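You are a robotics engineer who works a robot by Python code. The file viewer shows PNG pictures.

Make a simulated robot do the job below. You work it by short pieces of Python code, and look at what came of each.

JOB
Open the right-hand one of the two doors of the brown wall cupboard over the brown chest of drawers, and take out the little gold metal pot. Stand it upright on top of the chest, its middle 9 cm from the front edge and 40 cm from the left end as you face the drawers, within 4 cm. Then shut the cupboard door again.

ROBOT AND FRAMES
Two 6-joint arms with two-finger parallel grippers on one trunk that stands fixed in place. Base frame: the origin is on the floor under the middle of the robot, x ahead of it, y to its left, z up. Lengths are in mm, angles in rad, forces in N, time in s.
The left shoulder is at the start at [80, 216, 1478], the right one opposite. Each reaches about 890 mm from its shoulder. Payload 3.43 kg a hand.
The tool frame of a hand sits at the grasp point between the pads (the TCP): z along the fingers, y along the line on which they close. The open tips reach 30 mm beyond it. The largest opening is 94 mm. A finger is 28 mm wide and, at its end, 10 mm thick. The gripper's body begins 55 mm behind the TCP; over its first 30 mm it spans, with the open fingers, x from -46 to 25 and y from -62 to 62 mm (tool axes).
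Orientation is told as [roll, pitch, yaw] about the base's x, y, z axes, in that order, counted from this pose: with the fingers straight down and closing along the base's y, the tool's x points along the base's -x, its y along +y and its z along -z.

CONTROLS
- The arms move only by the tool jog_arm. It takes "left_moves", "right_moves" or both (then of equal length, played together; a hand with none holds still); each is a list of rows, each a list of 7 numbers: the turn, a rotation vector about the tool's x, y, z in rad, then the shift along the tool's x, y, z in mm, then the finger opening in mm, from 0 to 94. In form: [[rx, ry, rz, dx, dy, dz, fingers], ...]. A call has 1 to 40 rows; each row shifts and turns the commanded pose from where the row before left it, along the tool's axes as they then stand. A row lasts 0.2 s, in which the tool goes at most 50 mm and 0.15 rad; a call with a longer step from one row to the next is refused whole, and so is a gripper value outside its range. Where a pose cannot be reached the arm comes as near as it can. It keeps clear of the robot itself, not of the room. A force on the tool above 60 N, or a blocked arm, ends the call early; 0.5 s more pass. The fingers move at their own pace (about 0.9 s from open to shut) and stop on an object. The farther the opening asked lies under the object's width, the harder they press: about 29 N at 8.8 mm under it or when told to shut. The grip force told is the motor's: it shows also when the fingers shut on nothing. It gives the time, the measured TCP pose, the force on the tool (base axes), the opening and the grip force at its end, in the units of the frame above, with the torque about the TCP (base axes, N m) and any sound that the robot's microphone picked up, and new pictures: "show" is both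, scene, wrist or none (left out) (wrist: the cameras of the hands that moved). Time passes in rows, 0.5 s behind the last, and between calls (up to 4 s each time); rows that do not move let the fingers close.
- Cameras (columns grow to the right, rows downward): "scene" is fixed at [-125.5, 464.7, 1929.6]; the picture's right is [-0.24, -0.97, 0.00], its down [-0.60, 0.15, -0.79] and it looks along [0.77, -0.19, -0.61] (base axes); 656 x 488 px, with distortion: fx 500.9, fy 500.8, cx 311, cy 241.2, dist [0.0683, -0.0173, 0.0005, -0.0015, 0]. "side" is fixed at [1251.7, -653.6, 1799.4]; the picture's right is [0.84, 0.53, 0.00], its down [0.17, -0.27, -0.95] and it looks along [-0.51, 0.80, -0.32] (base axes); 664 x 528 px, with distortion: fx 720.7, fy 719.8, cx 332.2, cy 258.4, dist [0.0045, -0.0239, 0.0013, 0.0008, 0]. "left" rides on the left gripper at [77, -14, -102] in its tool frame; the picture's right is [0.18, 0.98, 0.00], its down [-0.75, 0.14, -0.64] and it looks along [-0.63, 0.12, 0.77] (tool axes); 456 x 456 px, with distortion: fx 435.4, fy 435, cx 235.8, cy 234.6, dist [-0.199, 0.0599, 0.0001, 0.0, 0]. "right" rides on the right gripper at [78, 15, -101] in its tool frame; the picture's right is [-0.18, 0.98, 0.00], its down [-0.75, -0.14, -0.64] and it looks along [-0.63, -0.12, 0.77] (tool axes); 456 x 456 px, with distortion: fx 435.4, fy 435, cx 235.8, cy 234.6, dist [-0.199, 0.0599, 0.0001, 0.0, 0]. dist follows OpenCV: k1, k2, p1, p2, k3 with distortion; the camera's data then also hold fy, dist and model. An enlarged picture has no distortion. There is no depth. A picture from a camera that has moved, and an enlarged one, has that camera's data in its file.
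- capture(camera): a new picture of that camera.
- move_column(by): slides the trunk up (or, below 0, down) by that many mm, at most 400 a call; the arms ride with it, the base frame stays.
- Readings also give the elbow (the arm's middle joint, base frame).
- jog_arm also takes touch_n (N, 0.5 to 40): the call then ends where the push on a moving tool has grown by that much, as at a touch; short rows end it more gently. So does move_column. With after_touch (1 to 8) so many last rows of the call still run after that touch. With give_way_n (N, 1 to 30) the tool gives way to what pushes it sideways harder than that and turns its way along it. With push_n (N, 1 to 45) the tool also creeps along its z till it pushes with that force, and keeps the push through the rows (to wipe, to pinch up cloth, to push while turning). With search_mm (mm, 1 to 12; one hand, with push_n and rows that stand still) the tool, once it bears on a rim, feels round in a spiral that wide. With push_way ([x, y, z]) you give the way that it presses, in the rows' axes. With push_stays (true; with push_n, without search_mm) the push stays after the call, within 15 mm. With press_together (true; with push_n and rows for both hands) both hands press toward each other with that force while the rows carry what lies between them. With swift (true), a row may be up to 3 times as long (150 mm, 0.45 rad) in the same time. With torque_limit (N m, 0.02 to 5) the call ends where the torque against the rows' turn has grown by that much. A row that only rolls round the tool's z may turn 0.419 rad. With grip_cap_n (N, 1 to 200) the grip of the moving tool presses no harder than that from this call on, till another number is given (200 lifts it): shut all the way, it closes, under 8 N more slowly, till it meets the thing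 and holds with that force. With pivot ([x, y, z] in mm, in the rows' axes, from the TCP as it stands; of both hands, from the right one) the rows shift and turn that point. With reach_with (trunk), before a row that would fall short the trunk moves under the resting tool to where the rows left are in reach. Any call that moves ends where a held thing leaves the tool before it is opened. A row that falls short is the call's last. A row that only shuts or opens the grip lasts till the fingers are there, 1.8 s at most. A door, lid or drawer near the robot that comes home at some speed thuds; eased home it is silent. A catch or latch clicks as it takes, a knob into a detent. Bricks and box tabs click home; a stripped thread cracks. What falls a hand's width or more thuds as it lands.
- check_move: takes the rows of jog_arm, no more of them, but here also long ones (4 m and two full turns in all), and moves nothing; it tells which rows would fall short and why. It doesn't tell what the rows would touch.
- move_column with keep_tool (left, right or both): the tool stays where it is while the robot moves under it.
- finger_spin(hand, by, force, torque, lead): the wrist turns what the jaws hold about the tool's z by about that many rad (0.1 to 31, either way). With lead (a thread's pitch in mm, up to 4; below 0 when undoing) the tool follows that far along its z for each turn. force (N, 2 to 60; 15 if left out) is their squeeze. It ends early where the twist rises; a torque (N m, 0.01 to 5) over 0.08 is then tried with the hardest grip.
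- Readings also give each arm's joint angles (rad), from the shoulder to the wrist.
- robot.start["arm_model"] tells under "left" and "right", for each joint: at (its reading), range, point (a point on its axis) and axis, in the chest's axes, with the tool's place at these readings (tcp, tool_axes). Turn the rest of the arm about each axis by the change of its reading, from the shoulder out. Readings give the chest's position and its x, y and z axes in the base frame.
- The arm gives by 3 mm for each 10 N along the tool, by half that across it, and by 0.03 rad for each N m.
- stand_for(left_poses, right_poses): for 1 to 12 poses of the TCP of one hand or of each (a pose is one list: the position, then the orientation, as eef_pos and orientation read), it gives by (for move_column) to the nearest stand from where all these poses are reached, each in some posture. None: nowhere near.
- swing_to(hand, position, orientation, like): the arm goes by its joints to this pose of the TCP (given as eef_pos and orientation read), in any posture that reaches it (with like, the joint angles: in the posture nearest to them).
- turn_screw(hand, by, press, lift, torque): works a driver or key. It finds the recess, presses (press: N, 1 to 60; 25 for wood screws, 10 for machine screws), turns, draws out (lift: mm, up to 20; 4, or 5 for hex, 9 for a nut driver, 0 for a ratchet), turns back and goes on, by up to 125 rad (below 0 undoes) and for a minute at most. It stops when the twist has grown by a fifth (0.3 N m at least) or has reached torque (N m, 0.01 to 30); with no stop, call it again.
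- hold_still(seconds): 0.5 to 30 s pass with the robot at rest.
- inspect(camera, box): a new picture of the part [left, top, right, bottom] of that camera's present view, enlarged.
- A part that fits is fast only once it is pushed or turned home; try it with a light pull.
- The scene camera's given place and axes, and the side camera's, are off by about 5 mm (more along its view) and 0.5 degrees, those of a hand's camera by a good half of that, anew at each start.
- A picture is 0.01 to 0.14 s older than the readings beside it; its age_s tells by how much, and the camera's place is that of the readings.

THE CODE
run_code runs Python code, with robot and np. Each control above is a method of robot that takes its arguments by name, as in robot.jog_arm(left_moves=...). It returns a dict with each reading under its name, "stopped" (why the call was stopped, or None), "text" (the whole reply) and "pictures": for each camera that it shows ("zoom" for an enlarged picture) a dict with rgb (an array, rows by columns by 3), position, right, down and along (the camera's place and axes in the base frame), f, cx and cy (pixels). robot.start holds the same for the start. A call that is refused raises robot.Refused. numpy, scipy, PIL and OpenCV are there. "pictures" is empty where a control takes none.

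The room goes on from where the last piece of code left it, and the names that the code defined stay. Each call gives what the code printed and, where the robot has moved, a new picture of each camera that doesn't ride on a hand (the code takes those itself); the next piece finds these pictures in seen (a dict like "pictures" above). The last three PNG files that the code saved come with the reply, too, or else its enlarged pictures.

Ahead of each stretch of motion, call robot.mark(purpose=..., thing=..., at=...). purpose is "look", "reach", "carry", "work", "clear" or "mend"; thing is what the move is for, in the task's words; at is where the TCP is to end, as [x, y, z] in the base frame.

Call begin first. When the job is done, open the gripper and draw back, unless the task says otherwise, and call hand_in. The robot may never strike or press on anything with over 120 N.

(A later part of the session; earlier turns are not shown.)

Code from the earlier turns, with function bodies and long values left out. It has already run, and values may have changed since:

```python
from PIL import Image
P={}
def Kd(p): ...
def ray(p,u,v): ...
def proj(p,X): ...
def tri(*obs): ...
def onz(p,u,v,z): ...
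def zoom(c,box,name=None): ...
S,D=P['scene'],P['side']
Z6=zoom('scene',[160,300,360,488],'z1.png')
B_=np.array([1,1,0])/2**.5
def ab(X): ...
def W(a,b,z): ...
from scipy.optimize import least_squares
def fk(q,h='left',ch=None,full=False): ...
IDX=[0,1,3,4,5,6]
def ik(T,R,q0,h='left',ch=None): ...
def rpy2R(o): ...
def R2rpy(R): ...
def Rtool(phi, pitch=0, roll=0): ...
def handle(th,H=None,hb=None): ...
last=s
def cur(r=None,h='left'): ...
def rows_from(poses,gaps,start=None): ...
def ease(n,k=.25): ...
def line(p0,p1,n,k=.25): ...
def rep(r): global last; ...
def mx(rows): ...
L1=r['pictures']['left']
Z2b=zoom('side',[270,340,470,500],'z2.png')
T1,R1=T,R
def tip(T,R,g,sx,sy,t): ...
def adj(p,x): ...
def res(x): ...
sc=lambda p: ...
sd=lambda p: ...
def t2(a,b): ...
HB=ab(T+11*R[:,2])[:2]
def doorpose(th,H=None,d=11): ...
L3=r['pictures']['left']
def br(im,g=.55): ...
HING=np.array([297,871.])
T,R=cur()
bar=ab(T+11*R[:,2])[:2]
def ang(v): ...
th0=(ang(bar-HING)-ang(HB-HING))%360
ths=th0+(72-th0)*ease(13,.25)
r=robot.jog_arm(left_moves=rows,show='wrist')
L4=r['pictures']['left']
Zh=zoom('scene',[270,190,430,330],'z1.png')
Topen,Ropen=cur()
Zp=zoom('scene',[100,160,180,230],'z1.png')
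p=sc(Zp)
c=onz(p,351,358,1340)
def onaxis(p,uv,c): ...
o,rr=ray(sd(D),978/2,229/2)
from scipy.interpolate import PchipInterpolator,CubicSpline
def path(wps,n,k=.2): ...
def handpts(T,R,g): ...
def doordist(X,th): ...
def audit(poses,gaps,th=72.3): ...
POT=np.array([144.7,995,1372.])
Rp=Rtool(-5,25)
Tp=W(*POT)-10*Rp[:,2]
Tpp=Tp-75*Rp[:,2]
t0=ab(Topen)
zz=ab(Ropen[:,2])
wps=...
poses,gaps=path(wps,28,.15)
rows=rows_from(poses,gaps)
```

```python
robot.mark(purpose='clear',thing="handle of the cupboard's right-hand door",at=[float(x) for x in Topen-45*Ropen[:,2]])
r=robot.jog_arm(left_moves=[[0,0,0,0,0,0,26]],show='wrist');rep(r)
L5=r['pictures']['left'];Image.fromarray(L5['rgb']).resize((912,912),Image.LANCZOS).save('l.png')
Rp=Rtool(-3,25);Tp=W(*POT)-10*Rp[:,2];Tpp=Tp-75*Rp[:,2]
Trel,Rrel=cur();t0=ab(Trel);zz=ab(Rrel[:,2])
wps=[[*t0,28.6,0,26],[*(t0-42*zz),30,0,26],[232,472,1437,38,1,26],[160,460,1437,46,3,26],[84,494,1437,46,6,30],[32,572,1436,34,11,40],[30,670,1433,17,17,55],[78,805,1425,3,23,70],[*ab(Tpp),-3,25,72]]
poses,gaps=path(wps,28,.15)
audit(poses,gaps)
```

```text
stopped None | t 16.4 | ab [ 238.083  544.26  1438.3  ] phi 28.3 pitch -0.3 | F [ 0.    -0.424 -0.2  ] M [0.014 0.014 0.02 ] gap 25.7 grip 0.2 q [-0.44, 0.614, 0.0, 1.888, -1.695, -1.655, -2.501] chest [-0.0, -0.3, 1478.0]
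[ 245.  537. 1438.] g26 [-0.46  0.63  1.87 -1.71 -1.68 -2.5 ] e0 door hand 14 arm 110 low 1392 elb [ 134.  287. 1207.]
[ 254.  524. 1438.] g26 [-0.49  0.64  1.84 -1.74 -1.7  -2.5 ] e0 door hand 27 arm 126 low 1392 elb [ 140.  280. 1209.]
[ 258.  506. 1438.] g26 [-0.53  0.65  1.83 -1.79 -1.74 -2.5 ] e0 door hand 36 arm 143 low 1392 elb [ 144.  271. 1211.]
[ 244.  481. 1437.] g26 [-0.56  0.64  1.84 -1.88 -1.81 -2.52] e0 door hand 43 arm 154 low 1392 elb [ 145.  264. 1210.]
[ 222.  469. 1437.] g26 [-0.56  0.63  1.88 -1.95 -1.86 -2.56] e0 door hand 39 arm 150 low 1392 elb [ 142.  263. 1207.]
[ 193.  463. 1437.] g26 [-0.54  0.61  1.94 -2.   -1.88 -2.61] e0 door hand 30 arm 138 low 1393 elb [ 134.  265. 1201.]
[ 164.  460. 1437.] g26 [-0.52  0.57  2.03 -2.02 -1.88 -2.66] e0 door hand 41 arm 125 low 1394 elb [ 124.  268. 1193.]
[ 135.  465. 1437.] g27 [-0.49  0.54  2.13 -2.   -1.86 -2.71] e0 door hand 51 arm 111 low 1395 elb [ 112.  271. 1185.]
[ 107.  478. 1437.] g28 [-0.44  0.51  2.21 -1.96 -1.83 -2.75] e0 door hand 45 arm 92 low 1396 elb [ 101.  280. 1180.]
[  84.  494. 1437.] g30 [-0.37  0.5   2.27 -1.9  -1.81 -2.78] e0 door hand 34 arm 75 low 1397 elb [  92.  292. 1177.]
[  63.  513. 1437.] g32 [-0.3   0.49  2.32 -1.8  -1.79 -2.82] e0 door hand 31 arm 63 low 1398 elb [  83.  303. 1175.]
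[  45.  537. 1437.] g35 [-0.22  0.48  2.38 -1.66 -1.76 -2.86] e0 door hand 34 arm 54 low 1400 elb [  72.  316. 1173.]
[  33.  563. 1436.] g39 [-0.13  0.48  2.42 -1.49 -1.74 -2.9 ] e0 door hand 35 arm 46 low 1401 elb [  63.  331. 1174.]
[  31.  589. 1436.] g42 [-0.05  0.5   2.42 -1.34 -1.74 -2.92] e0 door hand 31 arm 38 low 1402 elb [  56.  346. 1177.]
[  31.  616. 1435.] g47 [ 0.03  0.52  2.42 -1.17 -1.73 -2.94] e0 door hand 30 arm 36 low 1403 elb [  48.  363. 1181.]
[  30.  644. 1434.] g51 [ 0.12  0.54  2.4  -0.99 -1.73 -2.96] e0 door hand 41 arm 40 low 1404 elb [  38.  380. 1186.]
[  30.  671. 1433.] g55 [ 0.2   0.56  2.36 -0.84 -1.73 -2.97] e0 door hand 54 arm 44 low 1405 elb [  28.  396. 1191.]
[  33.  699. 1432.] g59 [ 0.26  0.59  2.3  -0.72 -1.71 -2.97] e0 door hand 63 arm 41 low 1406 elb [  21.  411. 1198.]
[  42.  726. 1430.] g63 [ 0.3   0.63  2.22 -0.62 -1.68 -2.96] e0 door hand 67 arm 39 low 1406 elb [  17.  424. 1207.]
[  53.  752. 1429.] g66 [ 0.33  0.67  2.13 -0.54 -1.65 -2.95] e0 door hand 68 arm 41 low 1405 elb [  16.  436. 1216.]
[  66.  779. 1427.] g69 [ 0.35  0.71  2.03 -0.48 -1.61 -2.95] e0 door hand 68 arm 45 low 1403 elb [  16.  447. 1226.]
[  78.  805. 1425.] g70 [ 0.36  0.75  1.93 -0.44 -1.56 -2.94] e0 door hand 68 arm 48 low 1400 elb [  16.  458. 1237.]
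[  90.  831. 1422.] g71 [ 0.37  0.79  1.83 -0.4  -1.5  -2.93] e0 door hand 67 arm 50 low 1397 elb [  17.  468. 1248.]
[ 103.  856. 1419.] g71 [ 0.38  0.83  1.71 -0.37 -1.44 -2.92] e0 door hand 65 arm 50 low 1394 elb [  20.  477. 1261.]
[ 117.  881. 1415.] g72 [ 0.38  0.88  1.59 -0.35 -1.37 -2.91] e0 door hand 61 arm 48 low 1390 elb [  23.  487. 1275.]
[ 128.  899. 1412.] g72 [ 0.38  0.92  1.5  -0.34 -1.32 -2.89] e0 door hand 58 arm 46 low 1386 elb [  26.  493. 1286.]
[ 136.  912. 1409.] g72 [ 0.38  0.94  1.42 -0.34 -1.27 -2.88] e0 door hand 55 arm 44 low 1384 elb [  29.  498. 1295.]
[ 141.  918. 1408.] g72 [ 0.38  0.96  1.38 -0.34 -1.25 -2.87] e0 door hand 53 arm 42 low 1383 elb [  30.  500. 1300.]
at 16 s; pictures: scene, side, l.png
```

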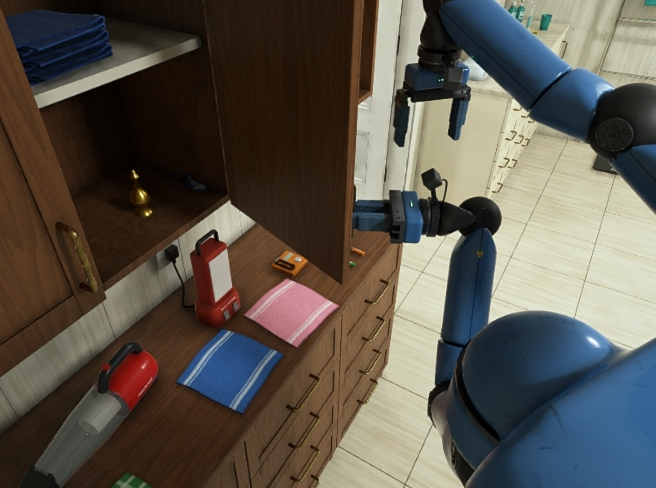

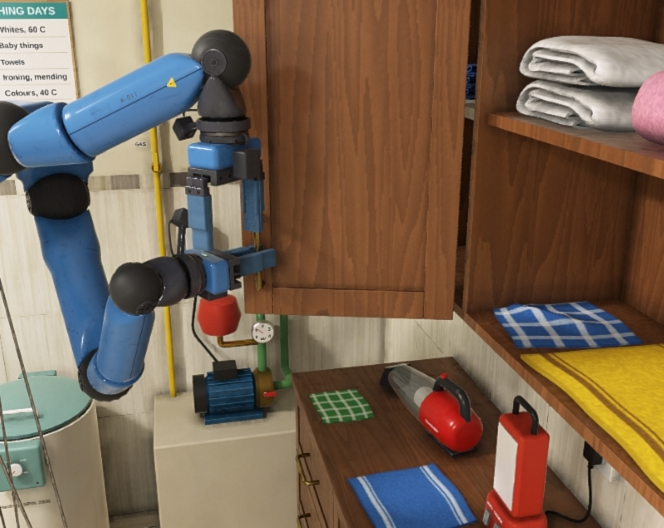

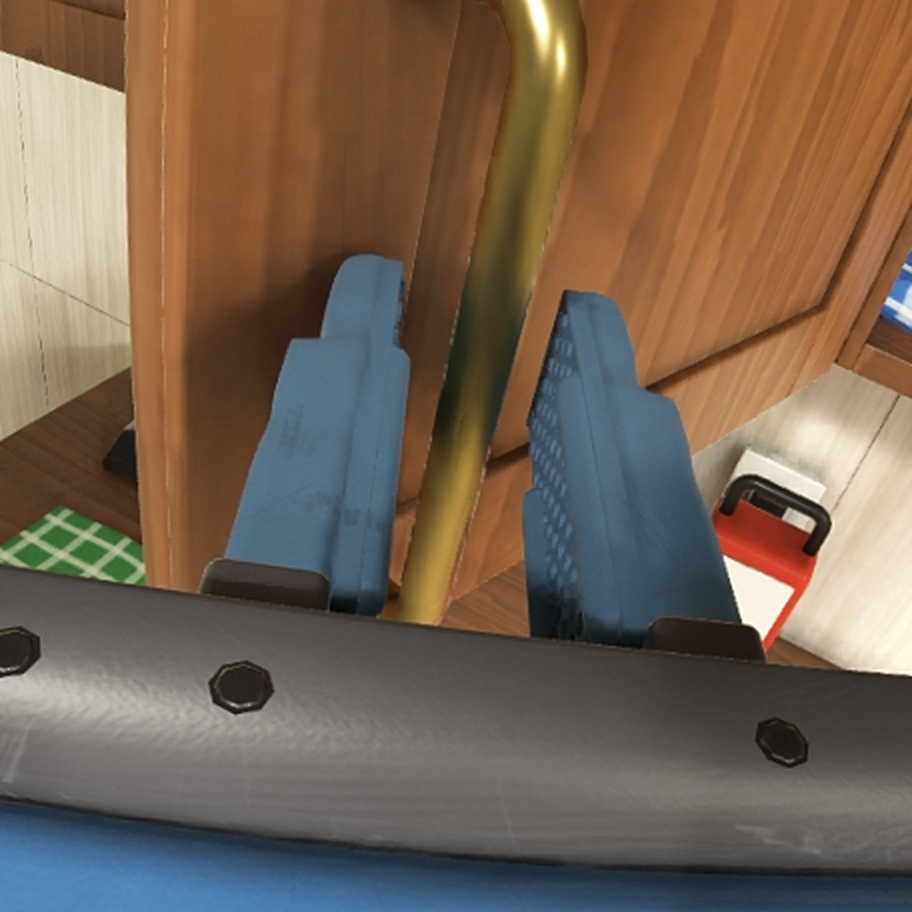

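```python
rows=rows_from(poses,gaps);c=robot.check_move(left_moves=rows)['text'];print(mx(rows),c);assert 'every row' in c
robot.mark(purpose='reach',thing="little gold metal pot",at=[float(x) for x in Tp])
r=robot.jog_arm(left_moves=rows,show='wrist');rep(r)
L6=r['pictures']['left'];Image.fromarray(L6['rgb']).resize((912,912),Image.LANCZOS).save('l.png')
Zp2=zoom('scene',[100,140,240,250],'z1.png')
print(proj(L6,[W(*POT),W(POT[0],POT[1],1340),W(POT[0],POT[1],1402)])*2)
```

```text
(28, np.float64(0.0935320108834817), np.float64(30.915184943357794)) every row is in reach
stopped None | t 22.5 | ab [ 142.765  919.592 1403.8  ] phi -2.8 pitch 25.3 | F [0.424 0.283 0.8  ] M [-0.007  0.007  0.   ] gap 71.8 grip 0.1 q [0.375, 0.958, 0.0, 1.372, -0.346, -1.246, -2.875] chest [0.5, 0.0, 1478.0]
[[466.492 192.543]
 [446.806 278.592]
 [490.643  88.659]]
at 22 s; pictures: scene, side, l.png, z1.png
```

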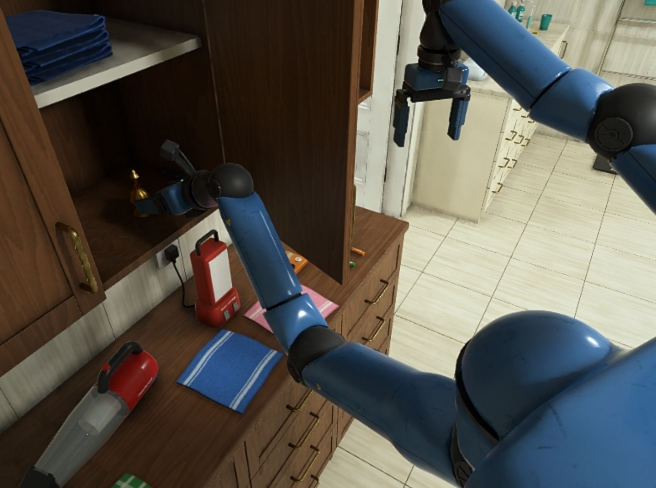

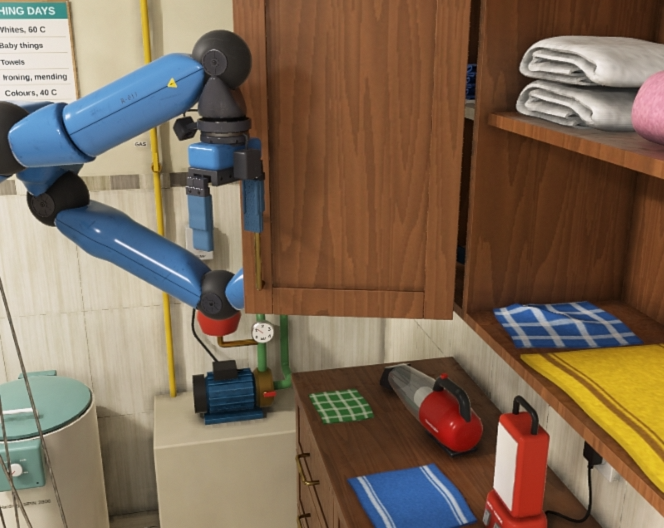

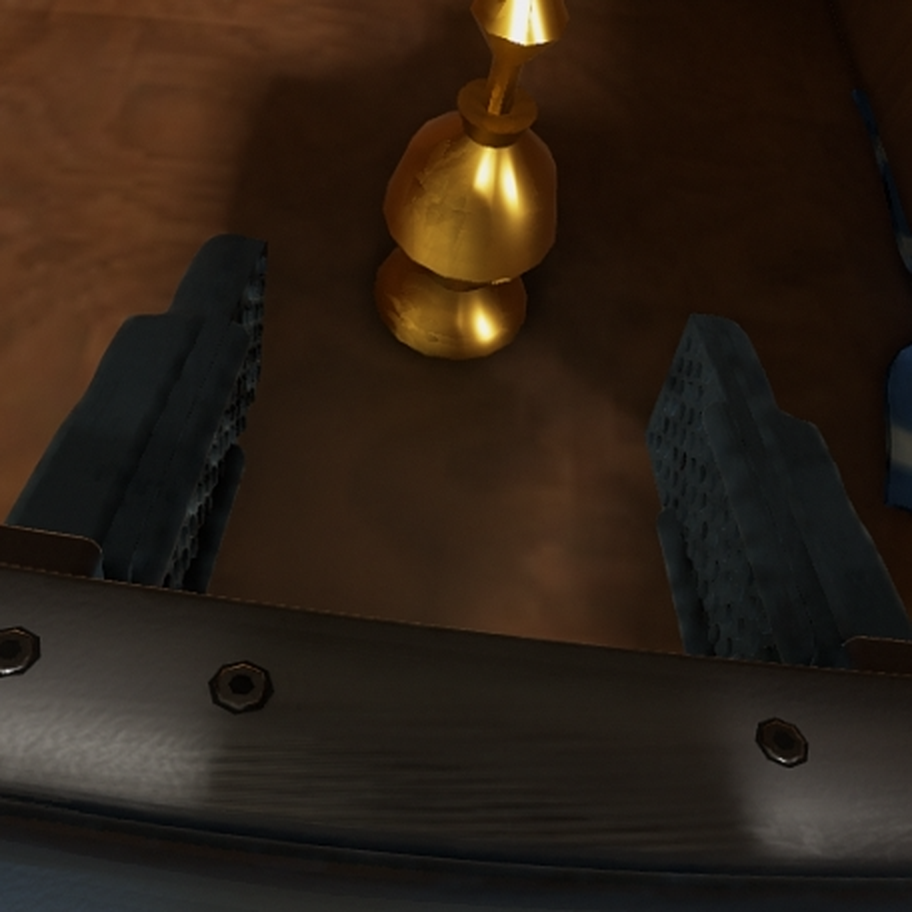

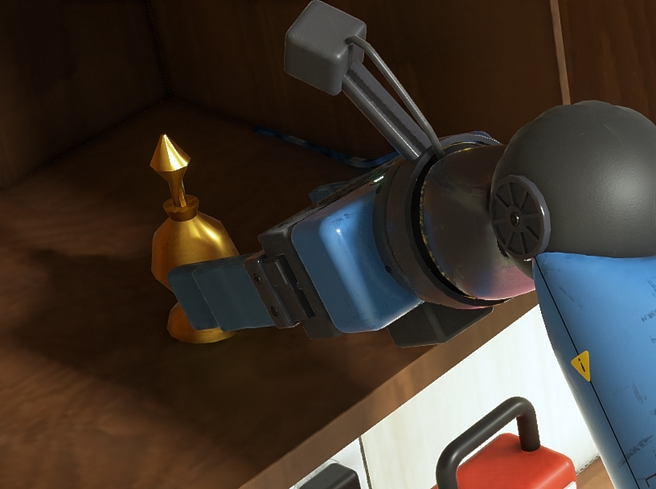

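```python
T6,R6=cur()
def hc(p,T,R,x):
    return adj(p,np.r_[R@x[:3],R@x[3:]])
obs=[(L6,T6,R6,(695,314),tip(T6,R6,71.8,1,1,0)),(L6,T6,R6,(268,239),tip(T6,R6,71.8,1,-1,0)),(L6,T6,R6,(646,428),tip(T6,R6,71.8,-1,1,0)),
(L1,T1,R1,(604,297),tip(T1,R1,39.1,1,1,0)),(L1,T1,R1,(364,255),tip(T1,R1,39.1,1,-1,0)),
(L1,T1,R1,(433,397),W(-25.7,838.5,1383.6)),(L1,T1,R1,(174,340),W(-96,838.5,1384)),(L1,T1,R1,(212,300),W(-96.3,870.8,1379.9))]
def res2(x):
    o=[]
    for p,T,R,uv,X in obs:
        oo,rr=ray(hc(p,T,R,x),uv[0]/2,uv[1]/2);o+=list(np.cross(rr,X-oo))
    return np.r_[o,x/([.005]*3+[3]*3)]
f2=least_squares(res2,np.zeros(6),x_scale=[.005]*3+[3]*3);XH=f2.x;print(XH,np.abs(f2.fun).max())
h=hc(L6,T6,R6,XH)
for n,a,b in(('mouth',(498,107),(305,181)),('belly',(470,207),(327.5,273)),('base',(451,292),(351,363))):
    X,e=tri((h,a[0]/2,a[1]/2),(sc(Zp),*b));print(n,ab(X),e,R6.T@(X-T6))
print('scene check',proj(sc(Zp2),tip(T6,R6,71.8,1,-1,10)),proj(sc(Zp2),tip(T6,R6,71.8,-1,-1,10)))
```

```text
[ 0.     0.002  0.003  2.559 -0.415  1.049] 1.3954787303993328
mouth [ 146.156  996.334 1401.463] [0.6, 0.6] [30.651 -0.619 70.472]
belly [ 145.556  996.293 1370.709] [0.0, 0.0] [ 2.802 -0.993 83.528]
base [ 145.739  995.967 1338.61 ] [0.0, 0.0] [-26.362  -0.559  96.935]
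scene check [[166.866 274.876]] [[197.238 331.907]]
at 22 s; pictures: none, as the robot has not moved
```

```python
POT=np.array([145.7,996.2,1370.7])
Tp=W(*POT)-R6@np.array([-2,0,10.])
print(ab(Tp),handpts(Tp,R6,72)[:,2].min())
rows=rows_from(line(cur(),(Tp,R6),7),[72,72,72,72,68,62,56])+[[0,0,0,0,0,0,0]]*3
robot.mark(purpose='reach',thing="little gold metal pot",at=[float(x) for x in Tp])
r=robot.jog_arm(left_moves=rows,show='wrist',grip_cap_n=22);rep(r)
L7=r['pictures']['left'];Image.fromarray(L7['rgb']).resize((912,912),Image.LANCZOS).save('l.png')
Zp3=zoom('scene',[100,140,200,230],'z1.png')
Tgr,Rgr=cur()
```

```text
[ 145.315  988.018 1376.775] 1350.9814586866771
stopped None | t 26.0 | ab [ 144.462  988.889 1377.4  ] phi -3.1 pitch 25.3 | F [-0.283 -0.283 -1.4  ] M [0.   0.   0.04] gap 39.0 grip 20.1 q [0.415, 1.105, 0.0, 0.962, -0.342, -0.984, -2.81] chest [0.5, -0.2, 1478.2]
at 26 s; pictures: scene, side, l.png, z1.png
```

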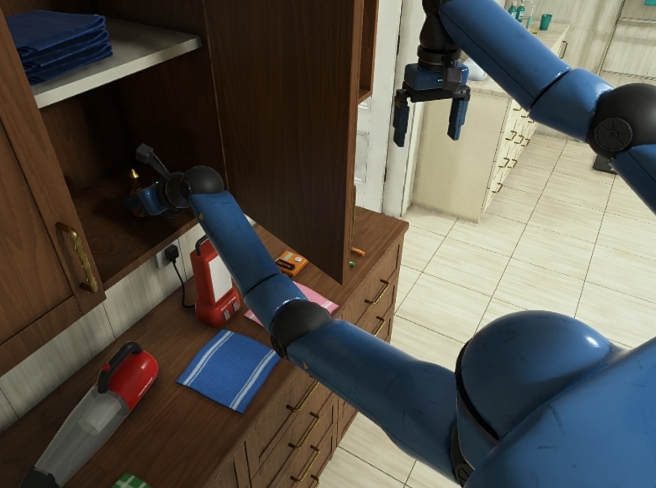

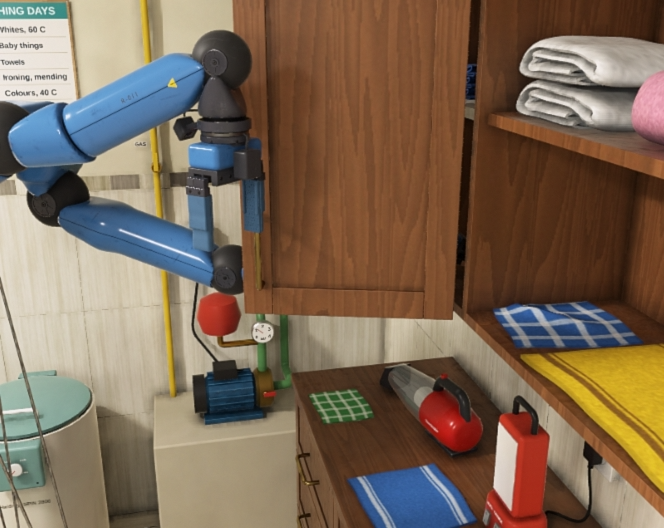

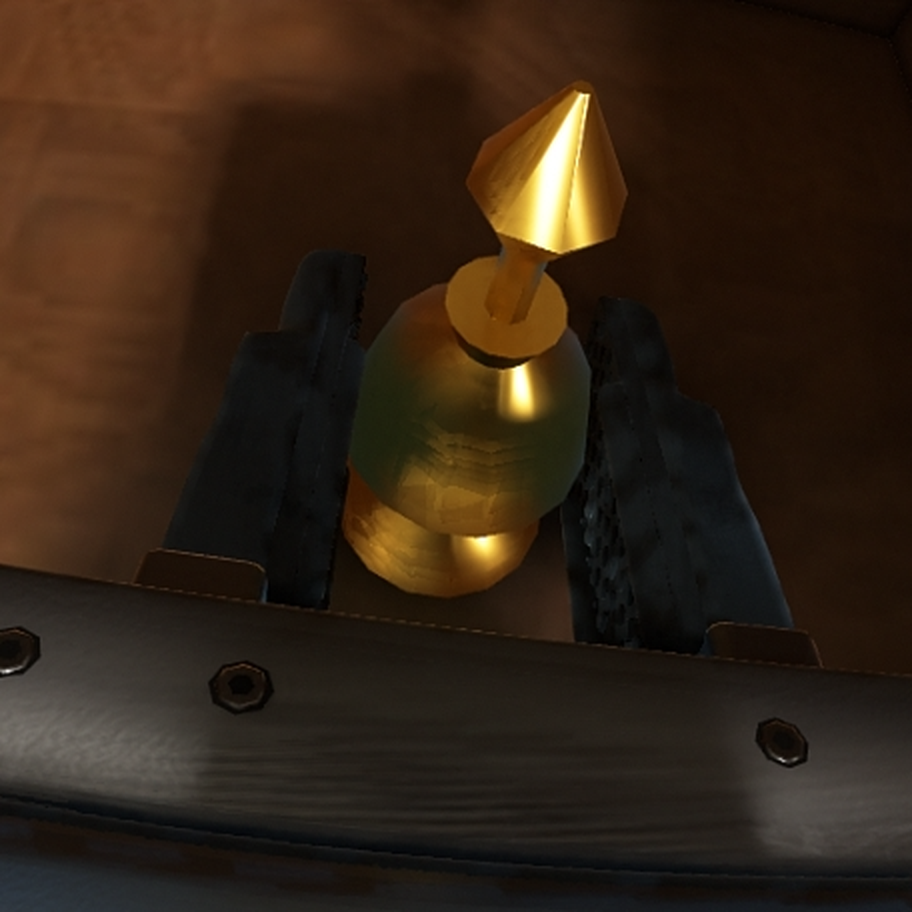

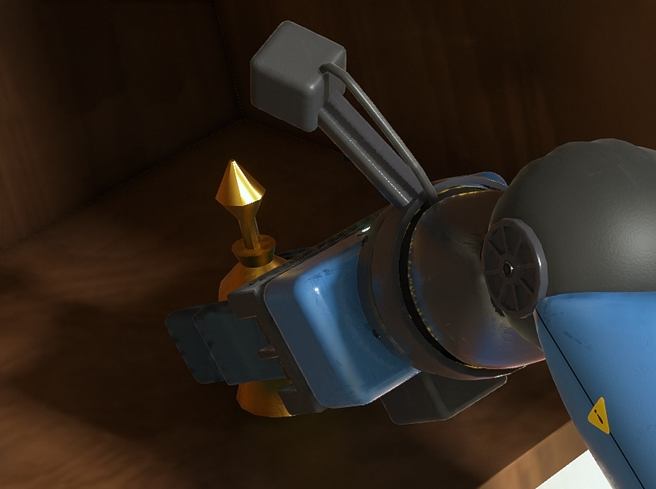

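```python
def hcp(p):
    # tool axes from the camera's axes
    Ct=np.array([L6['right'],L6['down'],L6['along']]).T;Cn=np.array([p['right'],p['down'],p['along']]).T
    return hc(p,None,Cn@Ct.T@R6,XH)
for n,o in (('BL',[(hcp(L3),125/2,433/2),(sd(Z2b),602,54)]),('BL',[(hcp(L1),5/2,535/2),(sd(Z2b),602,54)]),('green',[(hcp(L4),65/2,506/2),(sd(Z2b),287,160)]),('green2',[(sc(S),127,473.5),(sd(Z2b),345,255)]),('pink',[(hcp(P['left']),309,119),(sc(Z6),426,127)])):
    X,e=tri(*o);print(n,ab(X),e)
foot=Rgr.T@(W(144.9,996.2,1339.5)-Tgr);print(foot)
GOAL=np.array([-21,800,881.])
Rpl=Rtool(14,25.3);Tpl=W(*GOAL)-Rpl@foot;print(ab(Tpl))
g0=ab(Tgr);pl=ab(Tpl)
wps=[[*g0,-3.1,25.3,0],[g0[0]-2,g0[1]-10,g0[2]+20,-3,25.3,0],[125,900,1407,-1,25.3,0],[90,815,1398,4,25.3,0],[55,785,1340,9,25.3,0],[15,785,1180,13,25.3,0],[pl[0]+3,pl[1],1010,14,25.3,0],[pl[0],pl[1],pl[2]+25,14,25.3,0]]
poses,gaps=path(wps,28,.25);audit(poses,gaps)
rows=rows_from(poses,gaps);print(mx(rows),robot.check_move(left_moves=rows)['text'])
```

```text
BL [-427.105 1184.323  874.763] [3.3, 3.3]
BL [-430.393 1186.662  874.678] [1.5, 1.5]
green [-287.08   860.489  884.659] [0.8, 0.8]
green2 [-144.445  868.408  880.106] [0.2, 0.2]
pink [323.783 738.079 886.185] [0.8, 0.8]
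[-31.129   0.114  22.825]
[-19.337 792.857 918.898]
[ 144.  987. 1385.] g0 [ 0.41  1.11  0.97 -0.34 -1.   -2.81] e0 door hand 71 arm 60 low 1359 elb [  27.  526. 1349.]
[ 143.  982. 1395.] g0 [ 0.41  1.11  1.01 -0.34 -1.03 -2.82] e0 door hand 70 arm 59 low 1369 elb [  28.  526. 1349.]
[ 141.  972. 1400.] g0 [ 0.41  1.08  1.08 -0.33 -1.08 -2.84] e0 door hand 69 arm 58 low 1374 elb [  27.  523. 1341.]
[ 138.  956. 1403.] g0 [ 0.4   1.04  1.19 -0.34 -1.14 -2.85] e0 door hand 66 arm 55 low 1378 elb [  27.  516. 1326.]
[ 133.  931. 1406.] g0 [ 0.39  0.98  1.33 -0.34 -1.23 -2.86] e0 door hand 63 arm 50 low 1380 elb [  27.  506. 1307.]
[ 125.  902. 1407.] g0 [ 0.38  0.92  1.48 -0.36 -1.31 -2.87] e0 door hand 59 arm 46 low 1382 elb [  26.  493. 1286.]
[ 116.  872. 1406.] g0 [ 0.37  0.85  1.62 -0.39 -1.39 -2.88] e0 door hand 57 arm 42 low 1381 elb [  25.  480. 1268.]
[ 105.  842. 1403.] g0 [ 0.35  0.79  1.75 -0.42 -1.47 -2.88] e0 door hand 56 arm 38 low 1378 elb [  23.  467. 1250.]
[  93.  819. 1399.] g0 [ 0.34  0.74  1.85 -0.45 -1.52 -2.89] e0 door hand 57 arm 37 low 1374 elb [  20.  455. 1236.]
[  79.  802. 1387.] g0 [ 0.34  0.69  1.92 -0.48 -1.54 -2.88] e0 door hand 62 arm 39 low 1361 elb [  14.  442. 1221.]
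[  64.  789. 1361.] g0 [ 0.35  0.6   1.97 -0.51 -1.52 -2.85] e0 door hand 69 arm 43 low 1335 elb [   4.  423. 1200.]
[  53.  785. 1334.] g0 [ 0.36  0.54  1.98 -0.53 -1.48 -2.81] e0 door hand 76 arm 49 low 1308 elb [  -7.  406. 1185.]
[  44.  785. 1307.] g0 [ 0.37  0.48  1.97 -0.54 -1.42 -2.77] e0 door hand 84 arm 54 low 1281 elb [ -16.  392. 1173.]
[  36.  785. 1279.] g0 [ 0.38  0.42  1.95 -0.55 -1.36 -2.73] e0 door hand 97 arm 59 low 1253 elb [ -25.  377. 1162.]
[  29.  785. 1249.] g0 [ 0.39  0.37  1.93 -0.56 -1.3  -2.69] e0 door hand 110 arm 63 low 1224 elb [ -33.  362. 1153.]
[  23.  785. 1220.] g0 [ 0.4   0.32  1.89 -0.57 -1.23 -2.64] e0 door hand 119 arm 69 low 1194 elb [ -40.  348. 1146.]
[  17.  785. 1190.] g0 [ 0.41  0.28  1.85 -0.59 -1.15 -2.59] e0 door hand 135 arm 80 low 1165 elb [ -47.  336. 1140.]
[  11.  785. 1161.] g0 [ 0.42  0.25  1.8  -0.61 -1.08 -2.55] e0 door hand 155 arm 97 low 1136 elb [ -52.  325. 1135.]
[   4.  787. 1133.] g0 [ 0.44  0.22  1.74 -0.63 -1.01 -2.5 ] e0 door hand 178 arm 117 low 1107 elb [ -57.  317. 1132.]
[  -2.  788. 1104.] g0 [ 0.45  0.2   1.68 -0.65 -0.93 -2.45] e0 door hand 203 arm 140 low 1078 elb [ -61.  312. 1130.]
[  -8.  790. 1075.] g0 [ 0.47  0.19  1.6  -0.69 -0.86 -2.39] e0 door hand 229 arm 165 low 1049 elb [ -63.  309. 1129.]
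[ -13.  792. 1046.] g0 [ 0.48  0.19  1.52 -0.73 -0.79 -2.32] e0 door hand 255 arm 190 low 1020 elb [ -65.  308. 1128.]
[ -16.  793. 1018.] g0 [ 0.48  0.19  1.43 -0.79 -0.72 -2.24] e0 door hand 279 arm 211 low 993 elb [ -65.  308. 1129.]
[-17. 793. 995.] g0 [ 0.49  0.2   1.35 -0.86 -0.67 -2.15] e0 door hand 299 arm 228 low 970 elb [ -65.  311. 1129.]
[-18. 793. 976.] g0 [ 0.49  0.2   1.27 -0.92 -0.62 -2.07] e0 door hand 316 arm 239 low 951 elb [ -64.  314. 1130.]
[-19. 793. 961.] g0 [ 0.49  0.22  1.21 -0.98 -0.59 -2.  ] e0 door hand 330 arm 248 low 936 elb [ -64.  317. 1131.]
[-19. 793. 950.] g0 [ 0.49  0.22  1.16 -1.03 -0.57 -1.94] e0 door hand 339 arm 254 low 925 elb [ -63.  321. 1133.]
[-19. 793. 944.] g0 [ 0.49  0.23  1.13 -1.06 -0.56 -1.9 ] e0 door hand 345 arm 256 low 918 elb [ -62.  323. 1133.]
(28, np.float64(0.03820657160908719), np.float64(33.00285603574188)) every row is in reach
at 26 s; pictures: scene, side
```

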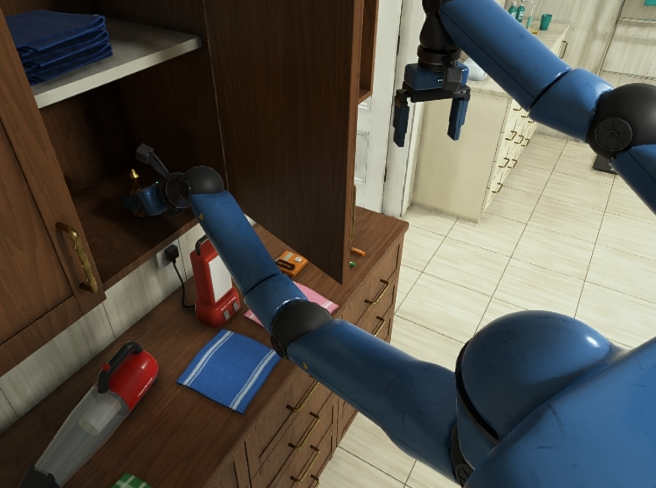

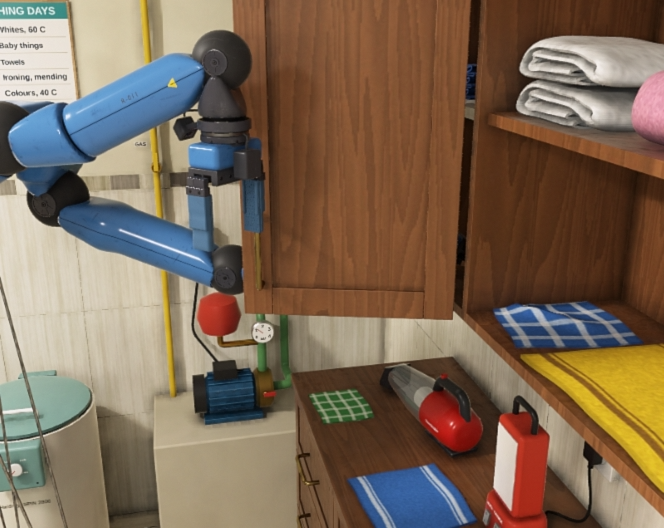

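```python
GOAL=np.array([-24,800,881.]);Tpl=W(*GOAL)-Rpl@foot;pl=ab(Tpl)
wps[-2][:2]=[pl[0]+3,pl[1]];wps[-1][:3]=[pl[0],pl[1],pl[2]+25]
poses,gaps=path(wps,28,.25);rows=rows_from(poses,gaps)
robot.mark(purpose='carry',thing="little gold metal pot",at=[float(x) for x in Tpl])
r=robot.jog_arm(left_moves=rows,show='wrist');rep(r)
L8=r['pictures']['left'];Image.fromarray(L8['rgb']).resize((912,912),Image.LANCZOS).save('l.png')
Zc=zoom('scene',[120,380,240,480],'z1.png');Zd=zoom('side',[290,370,400,470],'z2.png')
```

```text
stopped None | t 32.0 | ab [-22.345 792.384 944.2  ] phi 14.1 pitch 25.3 | F [-0.495  0.071 -1.7  ] M [ 0.042 -0.042  0.   ] gap 39.0 grip 19.9 q [0.501, 0.222, 0.0, 1.147, -1.051, -0.553, -1.927] chest [0.4, -0.2, 1478.2]
at 32 s; pictures: scene, side, l.png, z1.png, z2.png
```

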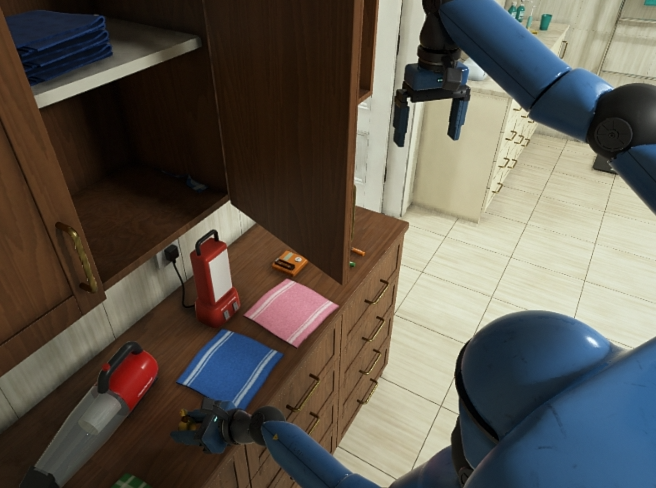

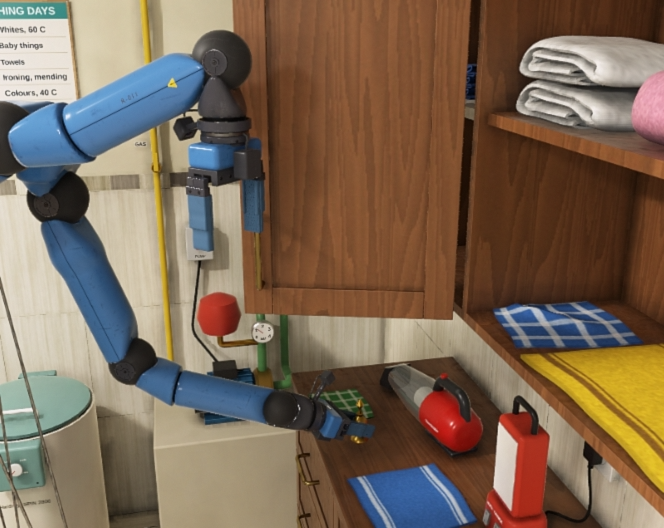

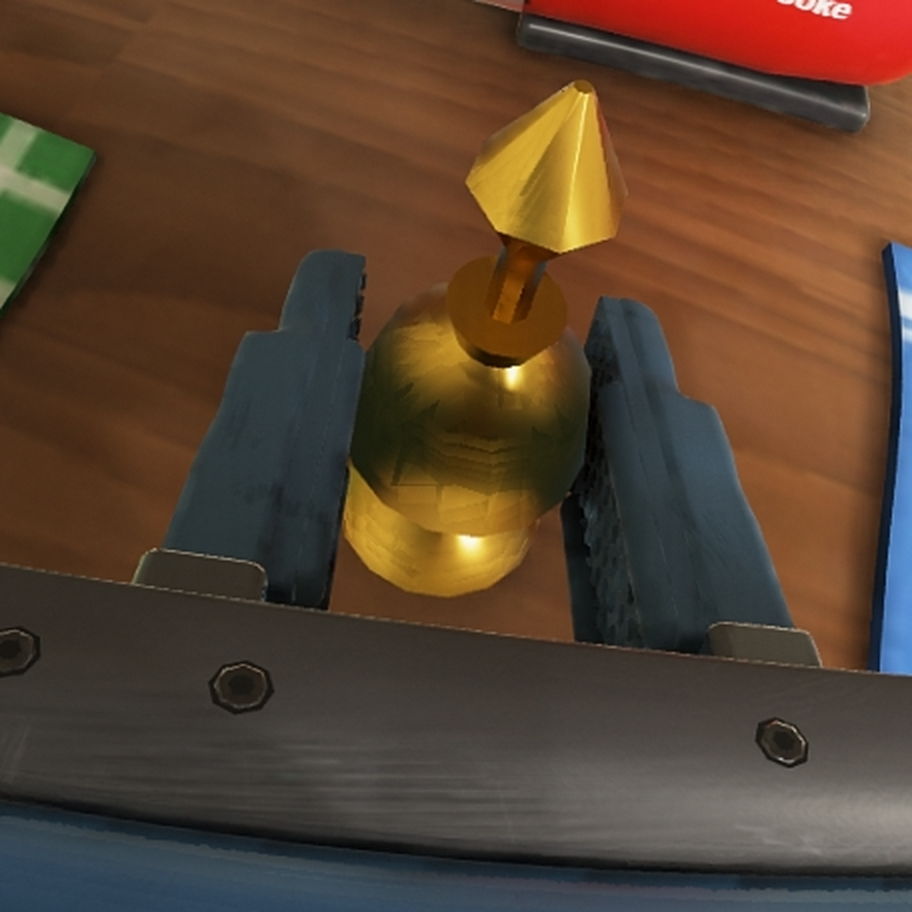

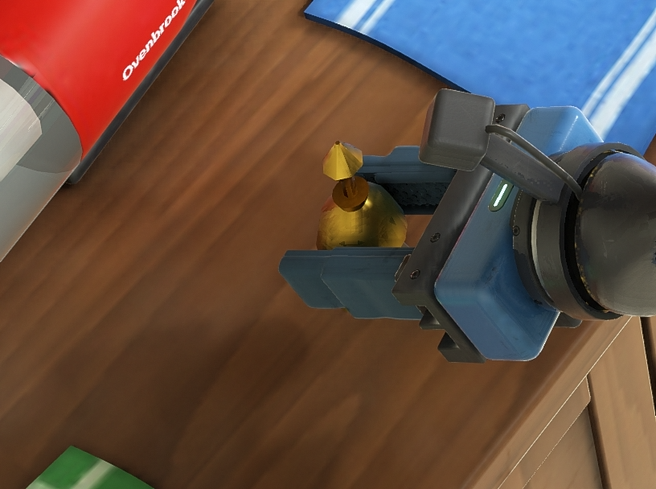

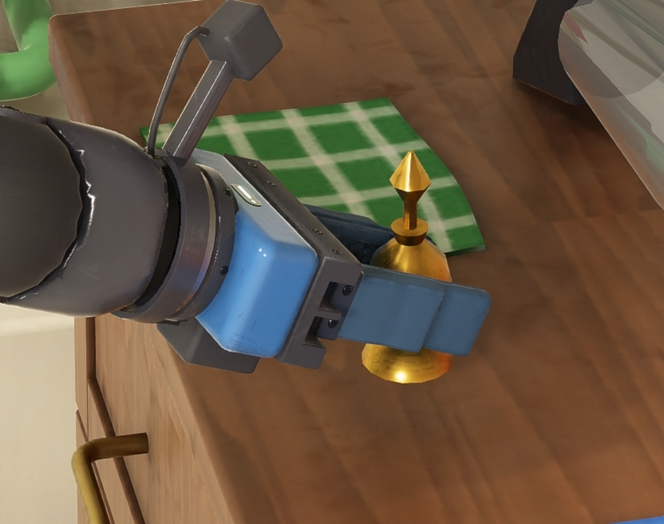

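```python
X,e=tri((hcp(L8),96/2,152/2),(sc(Zc),72,446),(sd(Zd),485,248));print('green',ab(X),e)
print('tip',t2((Zc,337,142),(Zd,411,152)))
T,R=cur()
dz=np.cumsum([4,5,5,4,3,2,1.5,1.5,1.5,1.5,1.5,1.5,1.5,1.5])
rows=rows_from([(T-[0,0,d],R) for d in dz],0)
r=robot.jog_arm(left_moves=rows,show='wrist',touch_n=2.5);rep(r)
L9=r['pictures']['left'];Image.fromarray(L9['rgb']).resize((912,912),Image.LANCZOS).save('l.png')
Zd2=zoom('side',[290,370,400,470],'z2.png')
```

```text
green [-144.387  869.592  882.501] [1.3, 0.4, 0.9]
tip (array([ -23.598,  799.771, 1006.791]), [0.2, 0.2])
stopped stopped in row 11 (left hand): the force on the tool changed by as much as was asked; the commanded pose now lies on the row's line, as far along as the tool got | t 34.7 | ab [-21.779 791.677 918.2  ] phi 14.1 pitch 25.3 | F [-0.212 -0.071  1.5  ] M [ 0.    -0.028  0.02 ] gap 39.0 grip 19.5 q [0.501, 0.257, 0.0, 1.011, -1.21, -0.51, -1.74] chest [0.1, -0.3, 1478.2]
at 35 s; pictures: scene, side, l.png, z2.png
```

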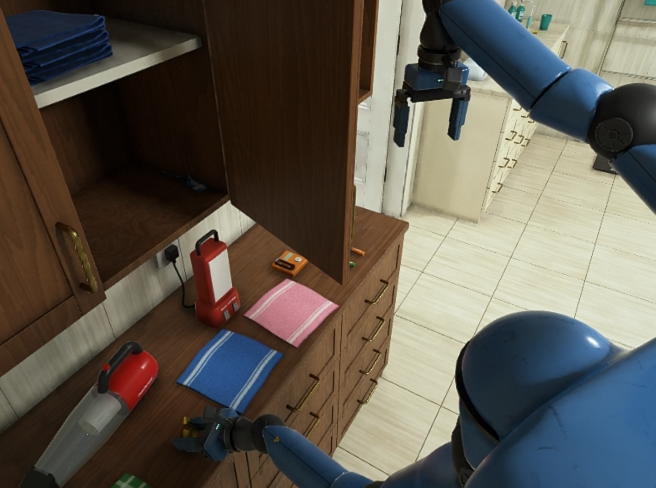

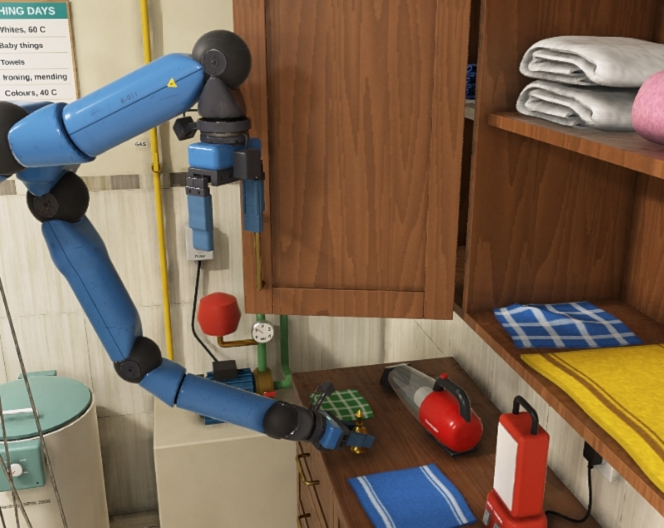

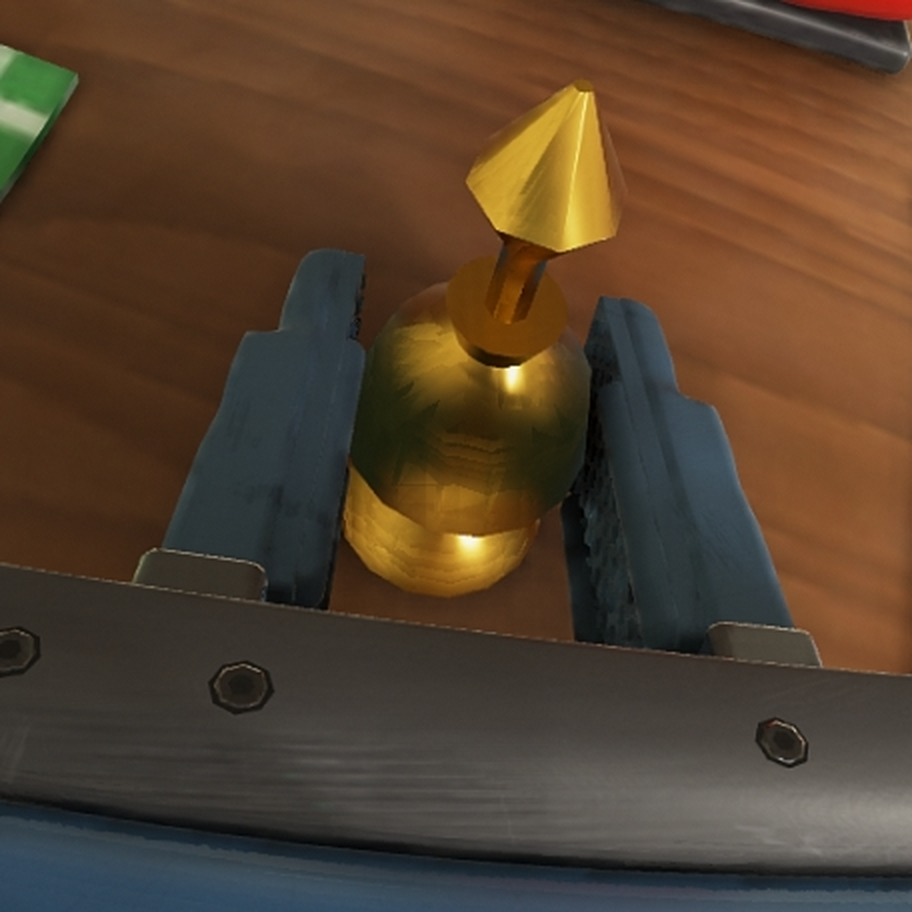

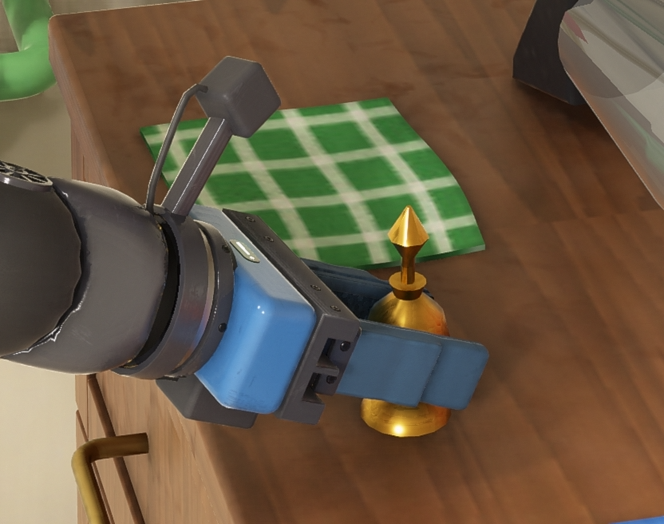

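```python
Zh2=zoom('scene',[270,190,430,330],'z1.png')
T,R=cur();t0=ab(T);zz=ab(R[:,2]);tr=ab(Trel);zr=ab(Rrel[:,2]);zr[2]=0;tr[2]=1437
wps=[[*t0,14.1,25.3,66],[*(t0-40*zz),14.1,25.3,66],[*(t0-80*zz),15,25,66],[110,600,1070,24,18,50],[235,495,1240,29,8,36],[*((tr-68*zr)-[0,0,60]),29,1,32],[*(tr-50*zr),28.5,0,32]]
poses,gaps=path(wps,26,.25);audit(poses,gaps)
rows=[[0,0,0,0,0,0,66]]+rows_from(poses,gaps);print(mx(rows),robot.check_move(left_moves=rows)['text'])
```

```text
[-20. 785. 922.] g66 [ 0.49  0.23  1.05 -1.18 -0.53 -1.77] e0 door hand 361 arm 267 low 896 elb [ -61.  324. 1134.]
[-17. 774. 927.] g66 [ 0.47  0.19  1.13 -1.13 -0.56 -1.82] e0 door hand 353 arm 268 low 902 elb [ -64.  310. 1129.]
[-13. 758. 935.] g66 [ 0.45  0.14  1.22 -1.08 -0.6  -1.87] e0 door hand 341 arm 266 low 909 elb [ -68.  291. 1124.]
[ -8. 736. 945.] g66 [ 0.42  0.08  1.33 -1.05 -0.65 -1.9 ] e0 door hand 326 arm 261 low 919 elb [ -73.  270. 1119.]
[ -1. 713. 958.] g66 [ 0.37  0.02  1.44 -1.04 -0.73 -1.91] e0 door hand 307 arm 250 low 932 elb [ -78.  250. 1116.]
[ 14. 690. 975.] g65 [ 0.29 -0.02  1.53 -1.05 -0.84 -1.89] e0 door hand 279 arm 230 low 950 elb [ -83.  234. 1114.]
[ 32. 669. 994.] g62 [ 0.2  -0.05  1.61 -1.08 -0.96 -1.86] e0 door hand 249 arm 211 low 969 elb [ -85.  226. 1114.]
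[  53.  649. 1013.] g59 [ 0.1  -0.05  1.66 -1.12 -1.1  -1.83] e0 door hand 217 arm 194 low 989 elb [ -84.  224. 1114.]
[  75.  630. 1034.] g55 [ 0.   -0.04  1.7  -1.16 -1.22 -1.81] e0 door hand 184 arm 180 low 1010 elb [ -80.  225. 1114.]
[  96.  612. 1055.] g52 [-0.09 -0.02  1.72 -1.19 -1.34 -1.8 ] e0 door hand 154 arm 169 low 1029 elb [ -72.  229. 1115.]
[ 116.  595. 1076.] g49 [-0.17  0.01  1.75 -1.23 -1.45 -1.81] e0 door hand 127 arm 158 low 1049 elb [ -64.  232. 1115.]
[ 135.  576. 1099.] g47 [-0.24  0.04  1.77 -1.27 -1.54 -1.83] e0 door hand 106 arm 145 low 1070 elb [ -53.  235. 1117.]
[ 155.  557. 1121.] g45 [-0.32  0.08  1.78 -1.32 -1.64 -1.85] e0 door hand 92 arm 136 low 1091 elb [ -38.  238. 1119.]
[ 175.  539. 1145.] g42 [-0.39  0.13  1.78 -1.37 -1.72 -1.89] e0 door hand 87 arm 133 low 1113 elb [ -21.  241. 1123.]
[ 195.  522. 1169.] g40 [-0.44  0.18  1.78 -1.43 -1.78 -1.93] e0 door hand 95 arm 135 low 1136 elb [  -2.  242. 1127.]
[ 212.  509. 1195.] g39 [-0.49  0.23  1.77 -1.48 -1.83 -1.97] e0 door hand 101 arm 139 low 1160 elb [  18.  243. 1133.]
[ 227.  499. 1222.] g37 [-0.52  0.28  1.77 -1.54 -1.86 -2.03] e0 door hand 93 arm 143 low 1185 elb [  36.  244. 1140.]
[ 239.  494. 1250.] g36 [-0.54  0.34  1.77 -1.59 -1.86 -2.09] e0 door hand 68 arm 146 low 1212 elb [  54.  246. 1148.]
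[ 251.  490. 1282.] g34 [-0.56  0.39  1.77 -1.65 -1.86 -2.15] e0 door hand 47 arm 150 low 1241 elb [  72.  247. 1157.]
[ 261.  487. 1315.] g33 [-0.57  0.45  1.76 -1.7  -1.84 -2.22] e0 door hand 46 arm 158 low 1273 elb [  90.  249. 1167.]
[ 268.  485. 1349.] g32 [-0.58  0.51  1.77 -1.74 -1.82 -2.29] e0 door hand 53 arm 164 low 1305 elb [ 107.  251. 1179.]
[ 270.  484. 1377.] g32 [-0.58  0.55  1.78 -1.77 -1.8  -2.36] e0 door hand 55 arm 166 low 1332 elb [ 120.  254. 1188.]
[ 269.  488. 1400.] g32 [-0.57  0.58  1.8  -1.78 -1.78 -2.41] e0 door hand 52 arm 163 low 1354 elb [ 129.  257. 1196.]
[ 266.  493. 1417.] g32 [-0.56  0.61  1.82 -1.78 -1.75 -2.45] e0 door hand 47 arm 157 low 1371 elb [ 135.  261. 1201.]
[ 264.  497. 1430.] g32 [-0.55  0.63  1.84 -1.78 -1.74 -2.48] e0 door hand 43 arm 151 low 1384 elb [ 140.  265. 1206.]
[ 262.  500. 1437.] g32 [-0.55  0.64  1.84 -1.78 -1.73 -2.5 ] e0 door hand 40 arm 148 low 1391 elb [ 142.  267. 1209.]
(27, np.float64(0.03857871105677948), np.float64(35.98999213347937)) every row is in reach
at 35 s; pictures: scene, side, z1.png
```

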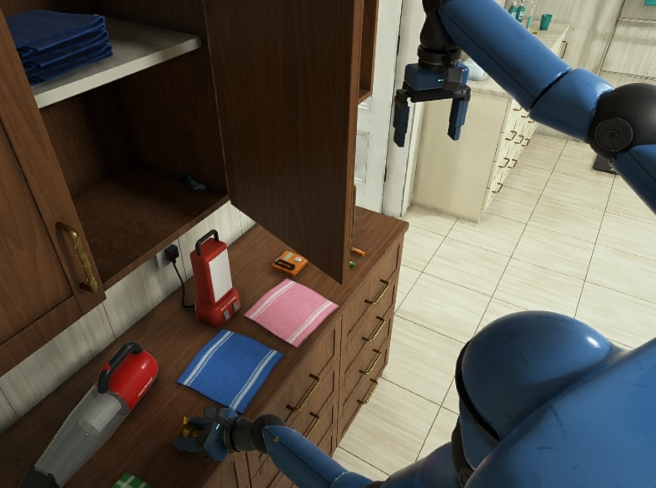

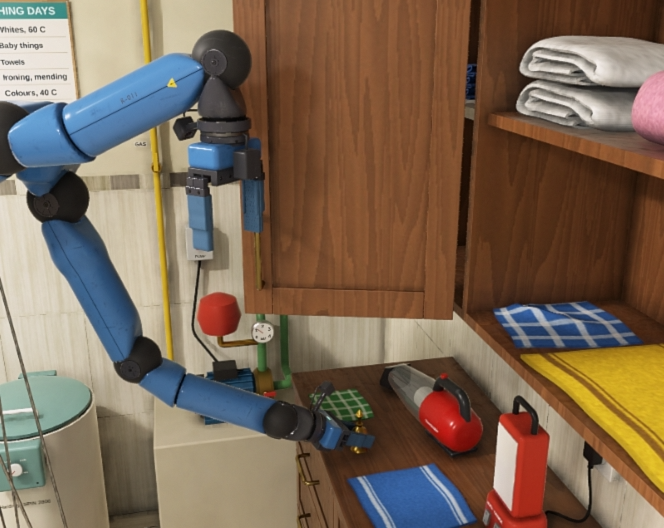

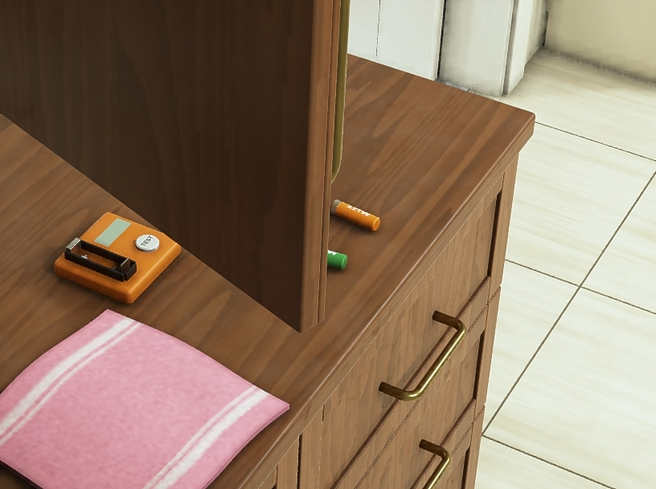

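```python
robot.mark(purpose='clear',thing="little gold metal pot",at=[float(x) for x in T-80*R[:,2]])
r=robot.jog_arm(left_moves=rows[:1],show='none');rep(r)
assert r['left_finger_gap']>60
robot.mark(purpose='reach',thing="handle of the cupboard's right-hand door",at=[float(x) for x in Trel])
r=robot.jog_arm(left_moves=rows_from(poses,gaps),show='wrist');rep(r)
L10=r['pictures']['left'];Image.fromarray(L10['rgb']).resize((912,912),Image.LANCZOS).save('l.png')
Zc=zoom('scene',[120,380,240,480],'z1.png');Zd=zoom('side',[290,370,400,470],'z2.png')
bar=Topen+11*Ropen[:,2];print(proj(hcp(L10),[bar+[0,0,d] for d in(-50,0,30)])*2)
```

```text
stopped None | t 35.7 | ab [-23.405 791.182 918.4  ] phi 14.1 pitch 25.3 | F [-0.424  0.    -0.3  ] M [-0.007  0.021  0.02 ] gap 65.6 grip 0.1 q [0.501, 0.253, 0.0, 1.012, -1.21, -0.51, -1.742] chest [0.2, -0.3, 1478.2]
stopped None | t 42.0 | ab [ 261.842  501.268 1437.3  ] phi 28.8 pitch 0.0 | F [-0.354 -0.636 -0.5  ] M [ 0.028  0.014 -0.02 ] gap 32.6 grip 0.2 q [-0.545, 0.641, 0.0, 1.841, -1.78, -1.731, -2.494] chest [0.3, -0.5, 1478.2]
[[430.283 454.998]
 [469.49  264.62 ]
 [499.723 120.729]]
at 42 s; pictures: scene, side, l.png, z1.png, z2.png
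```

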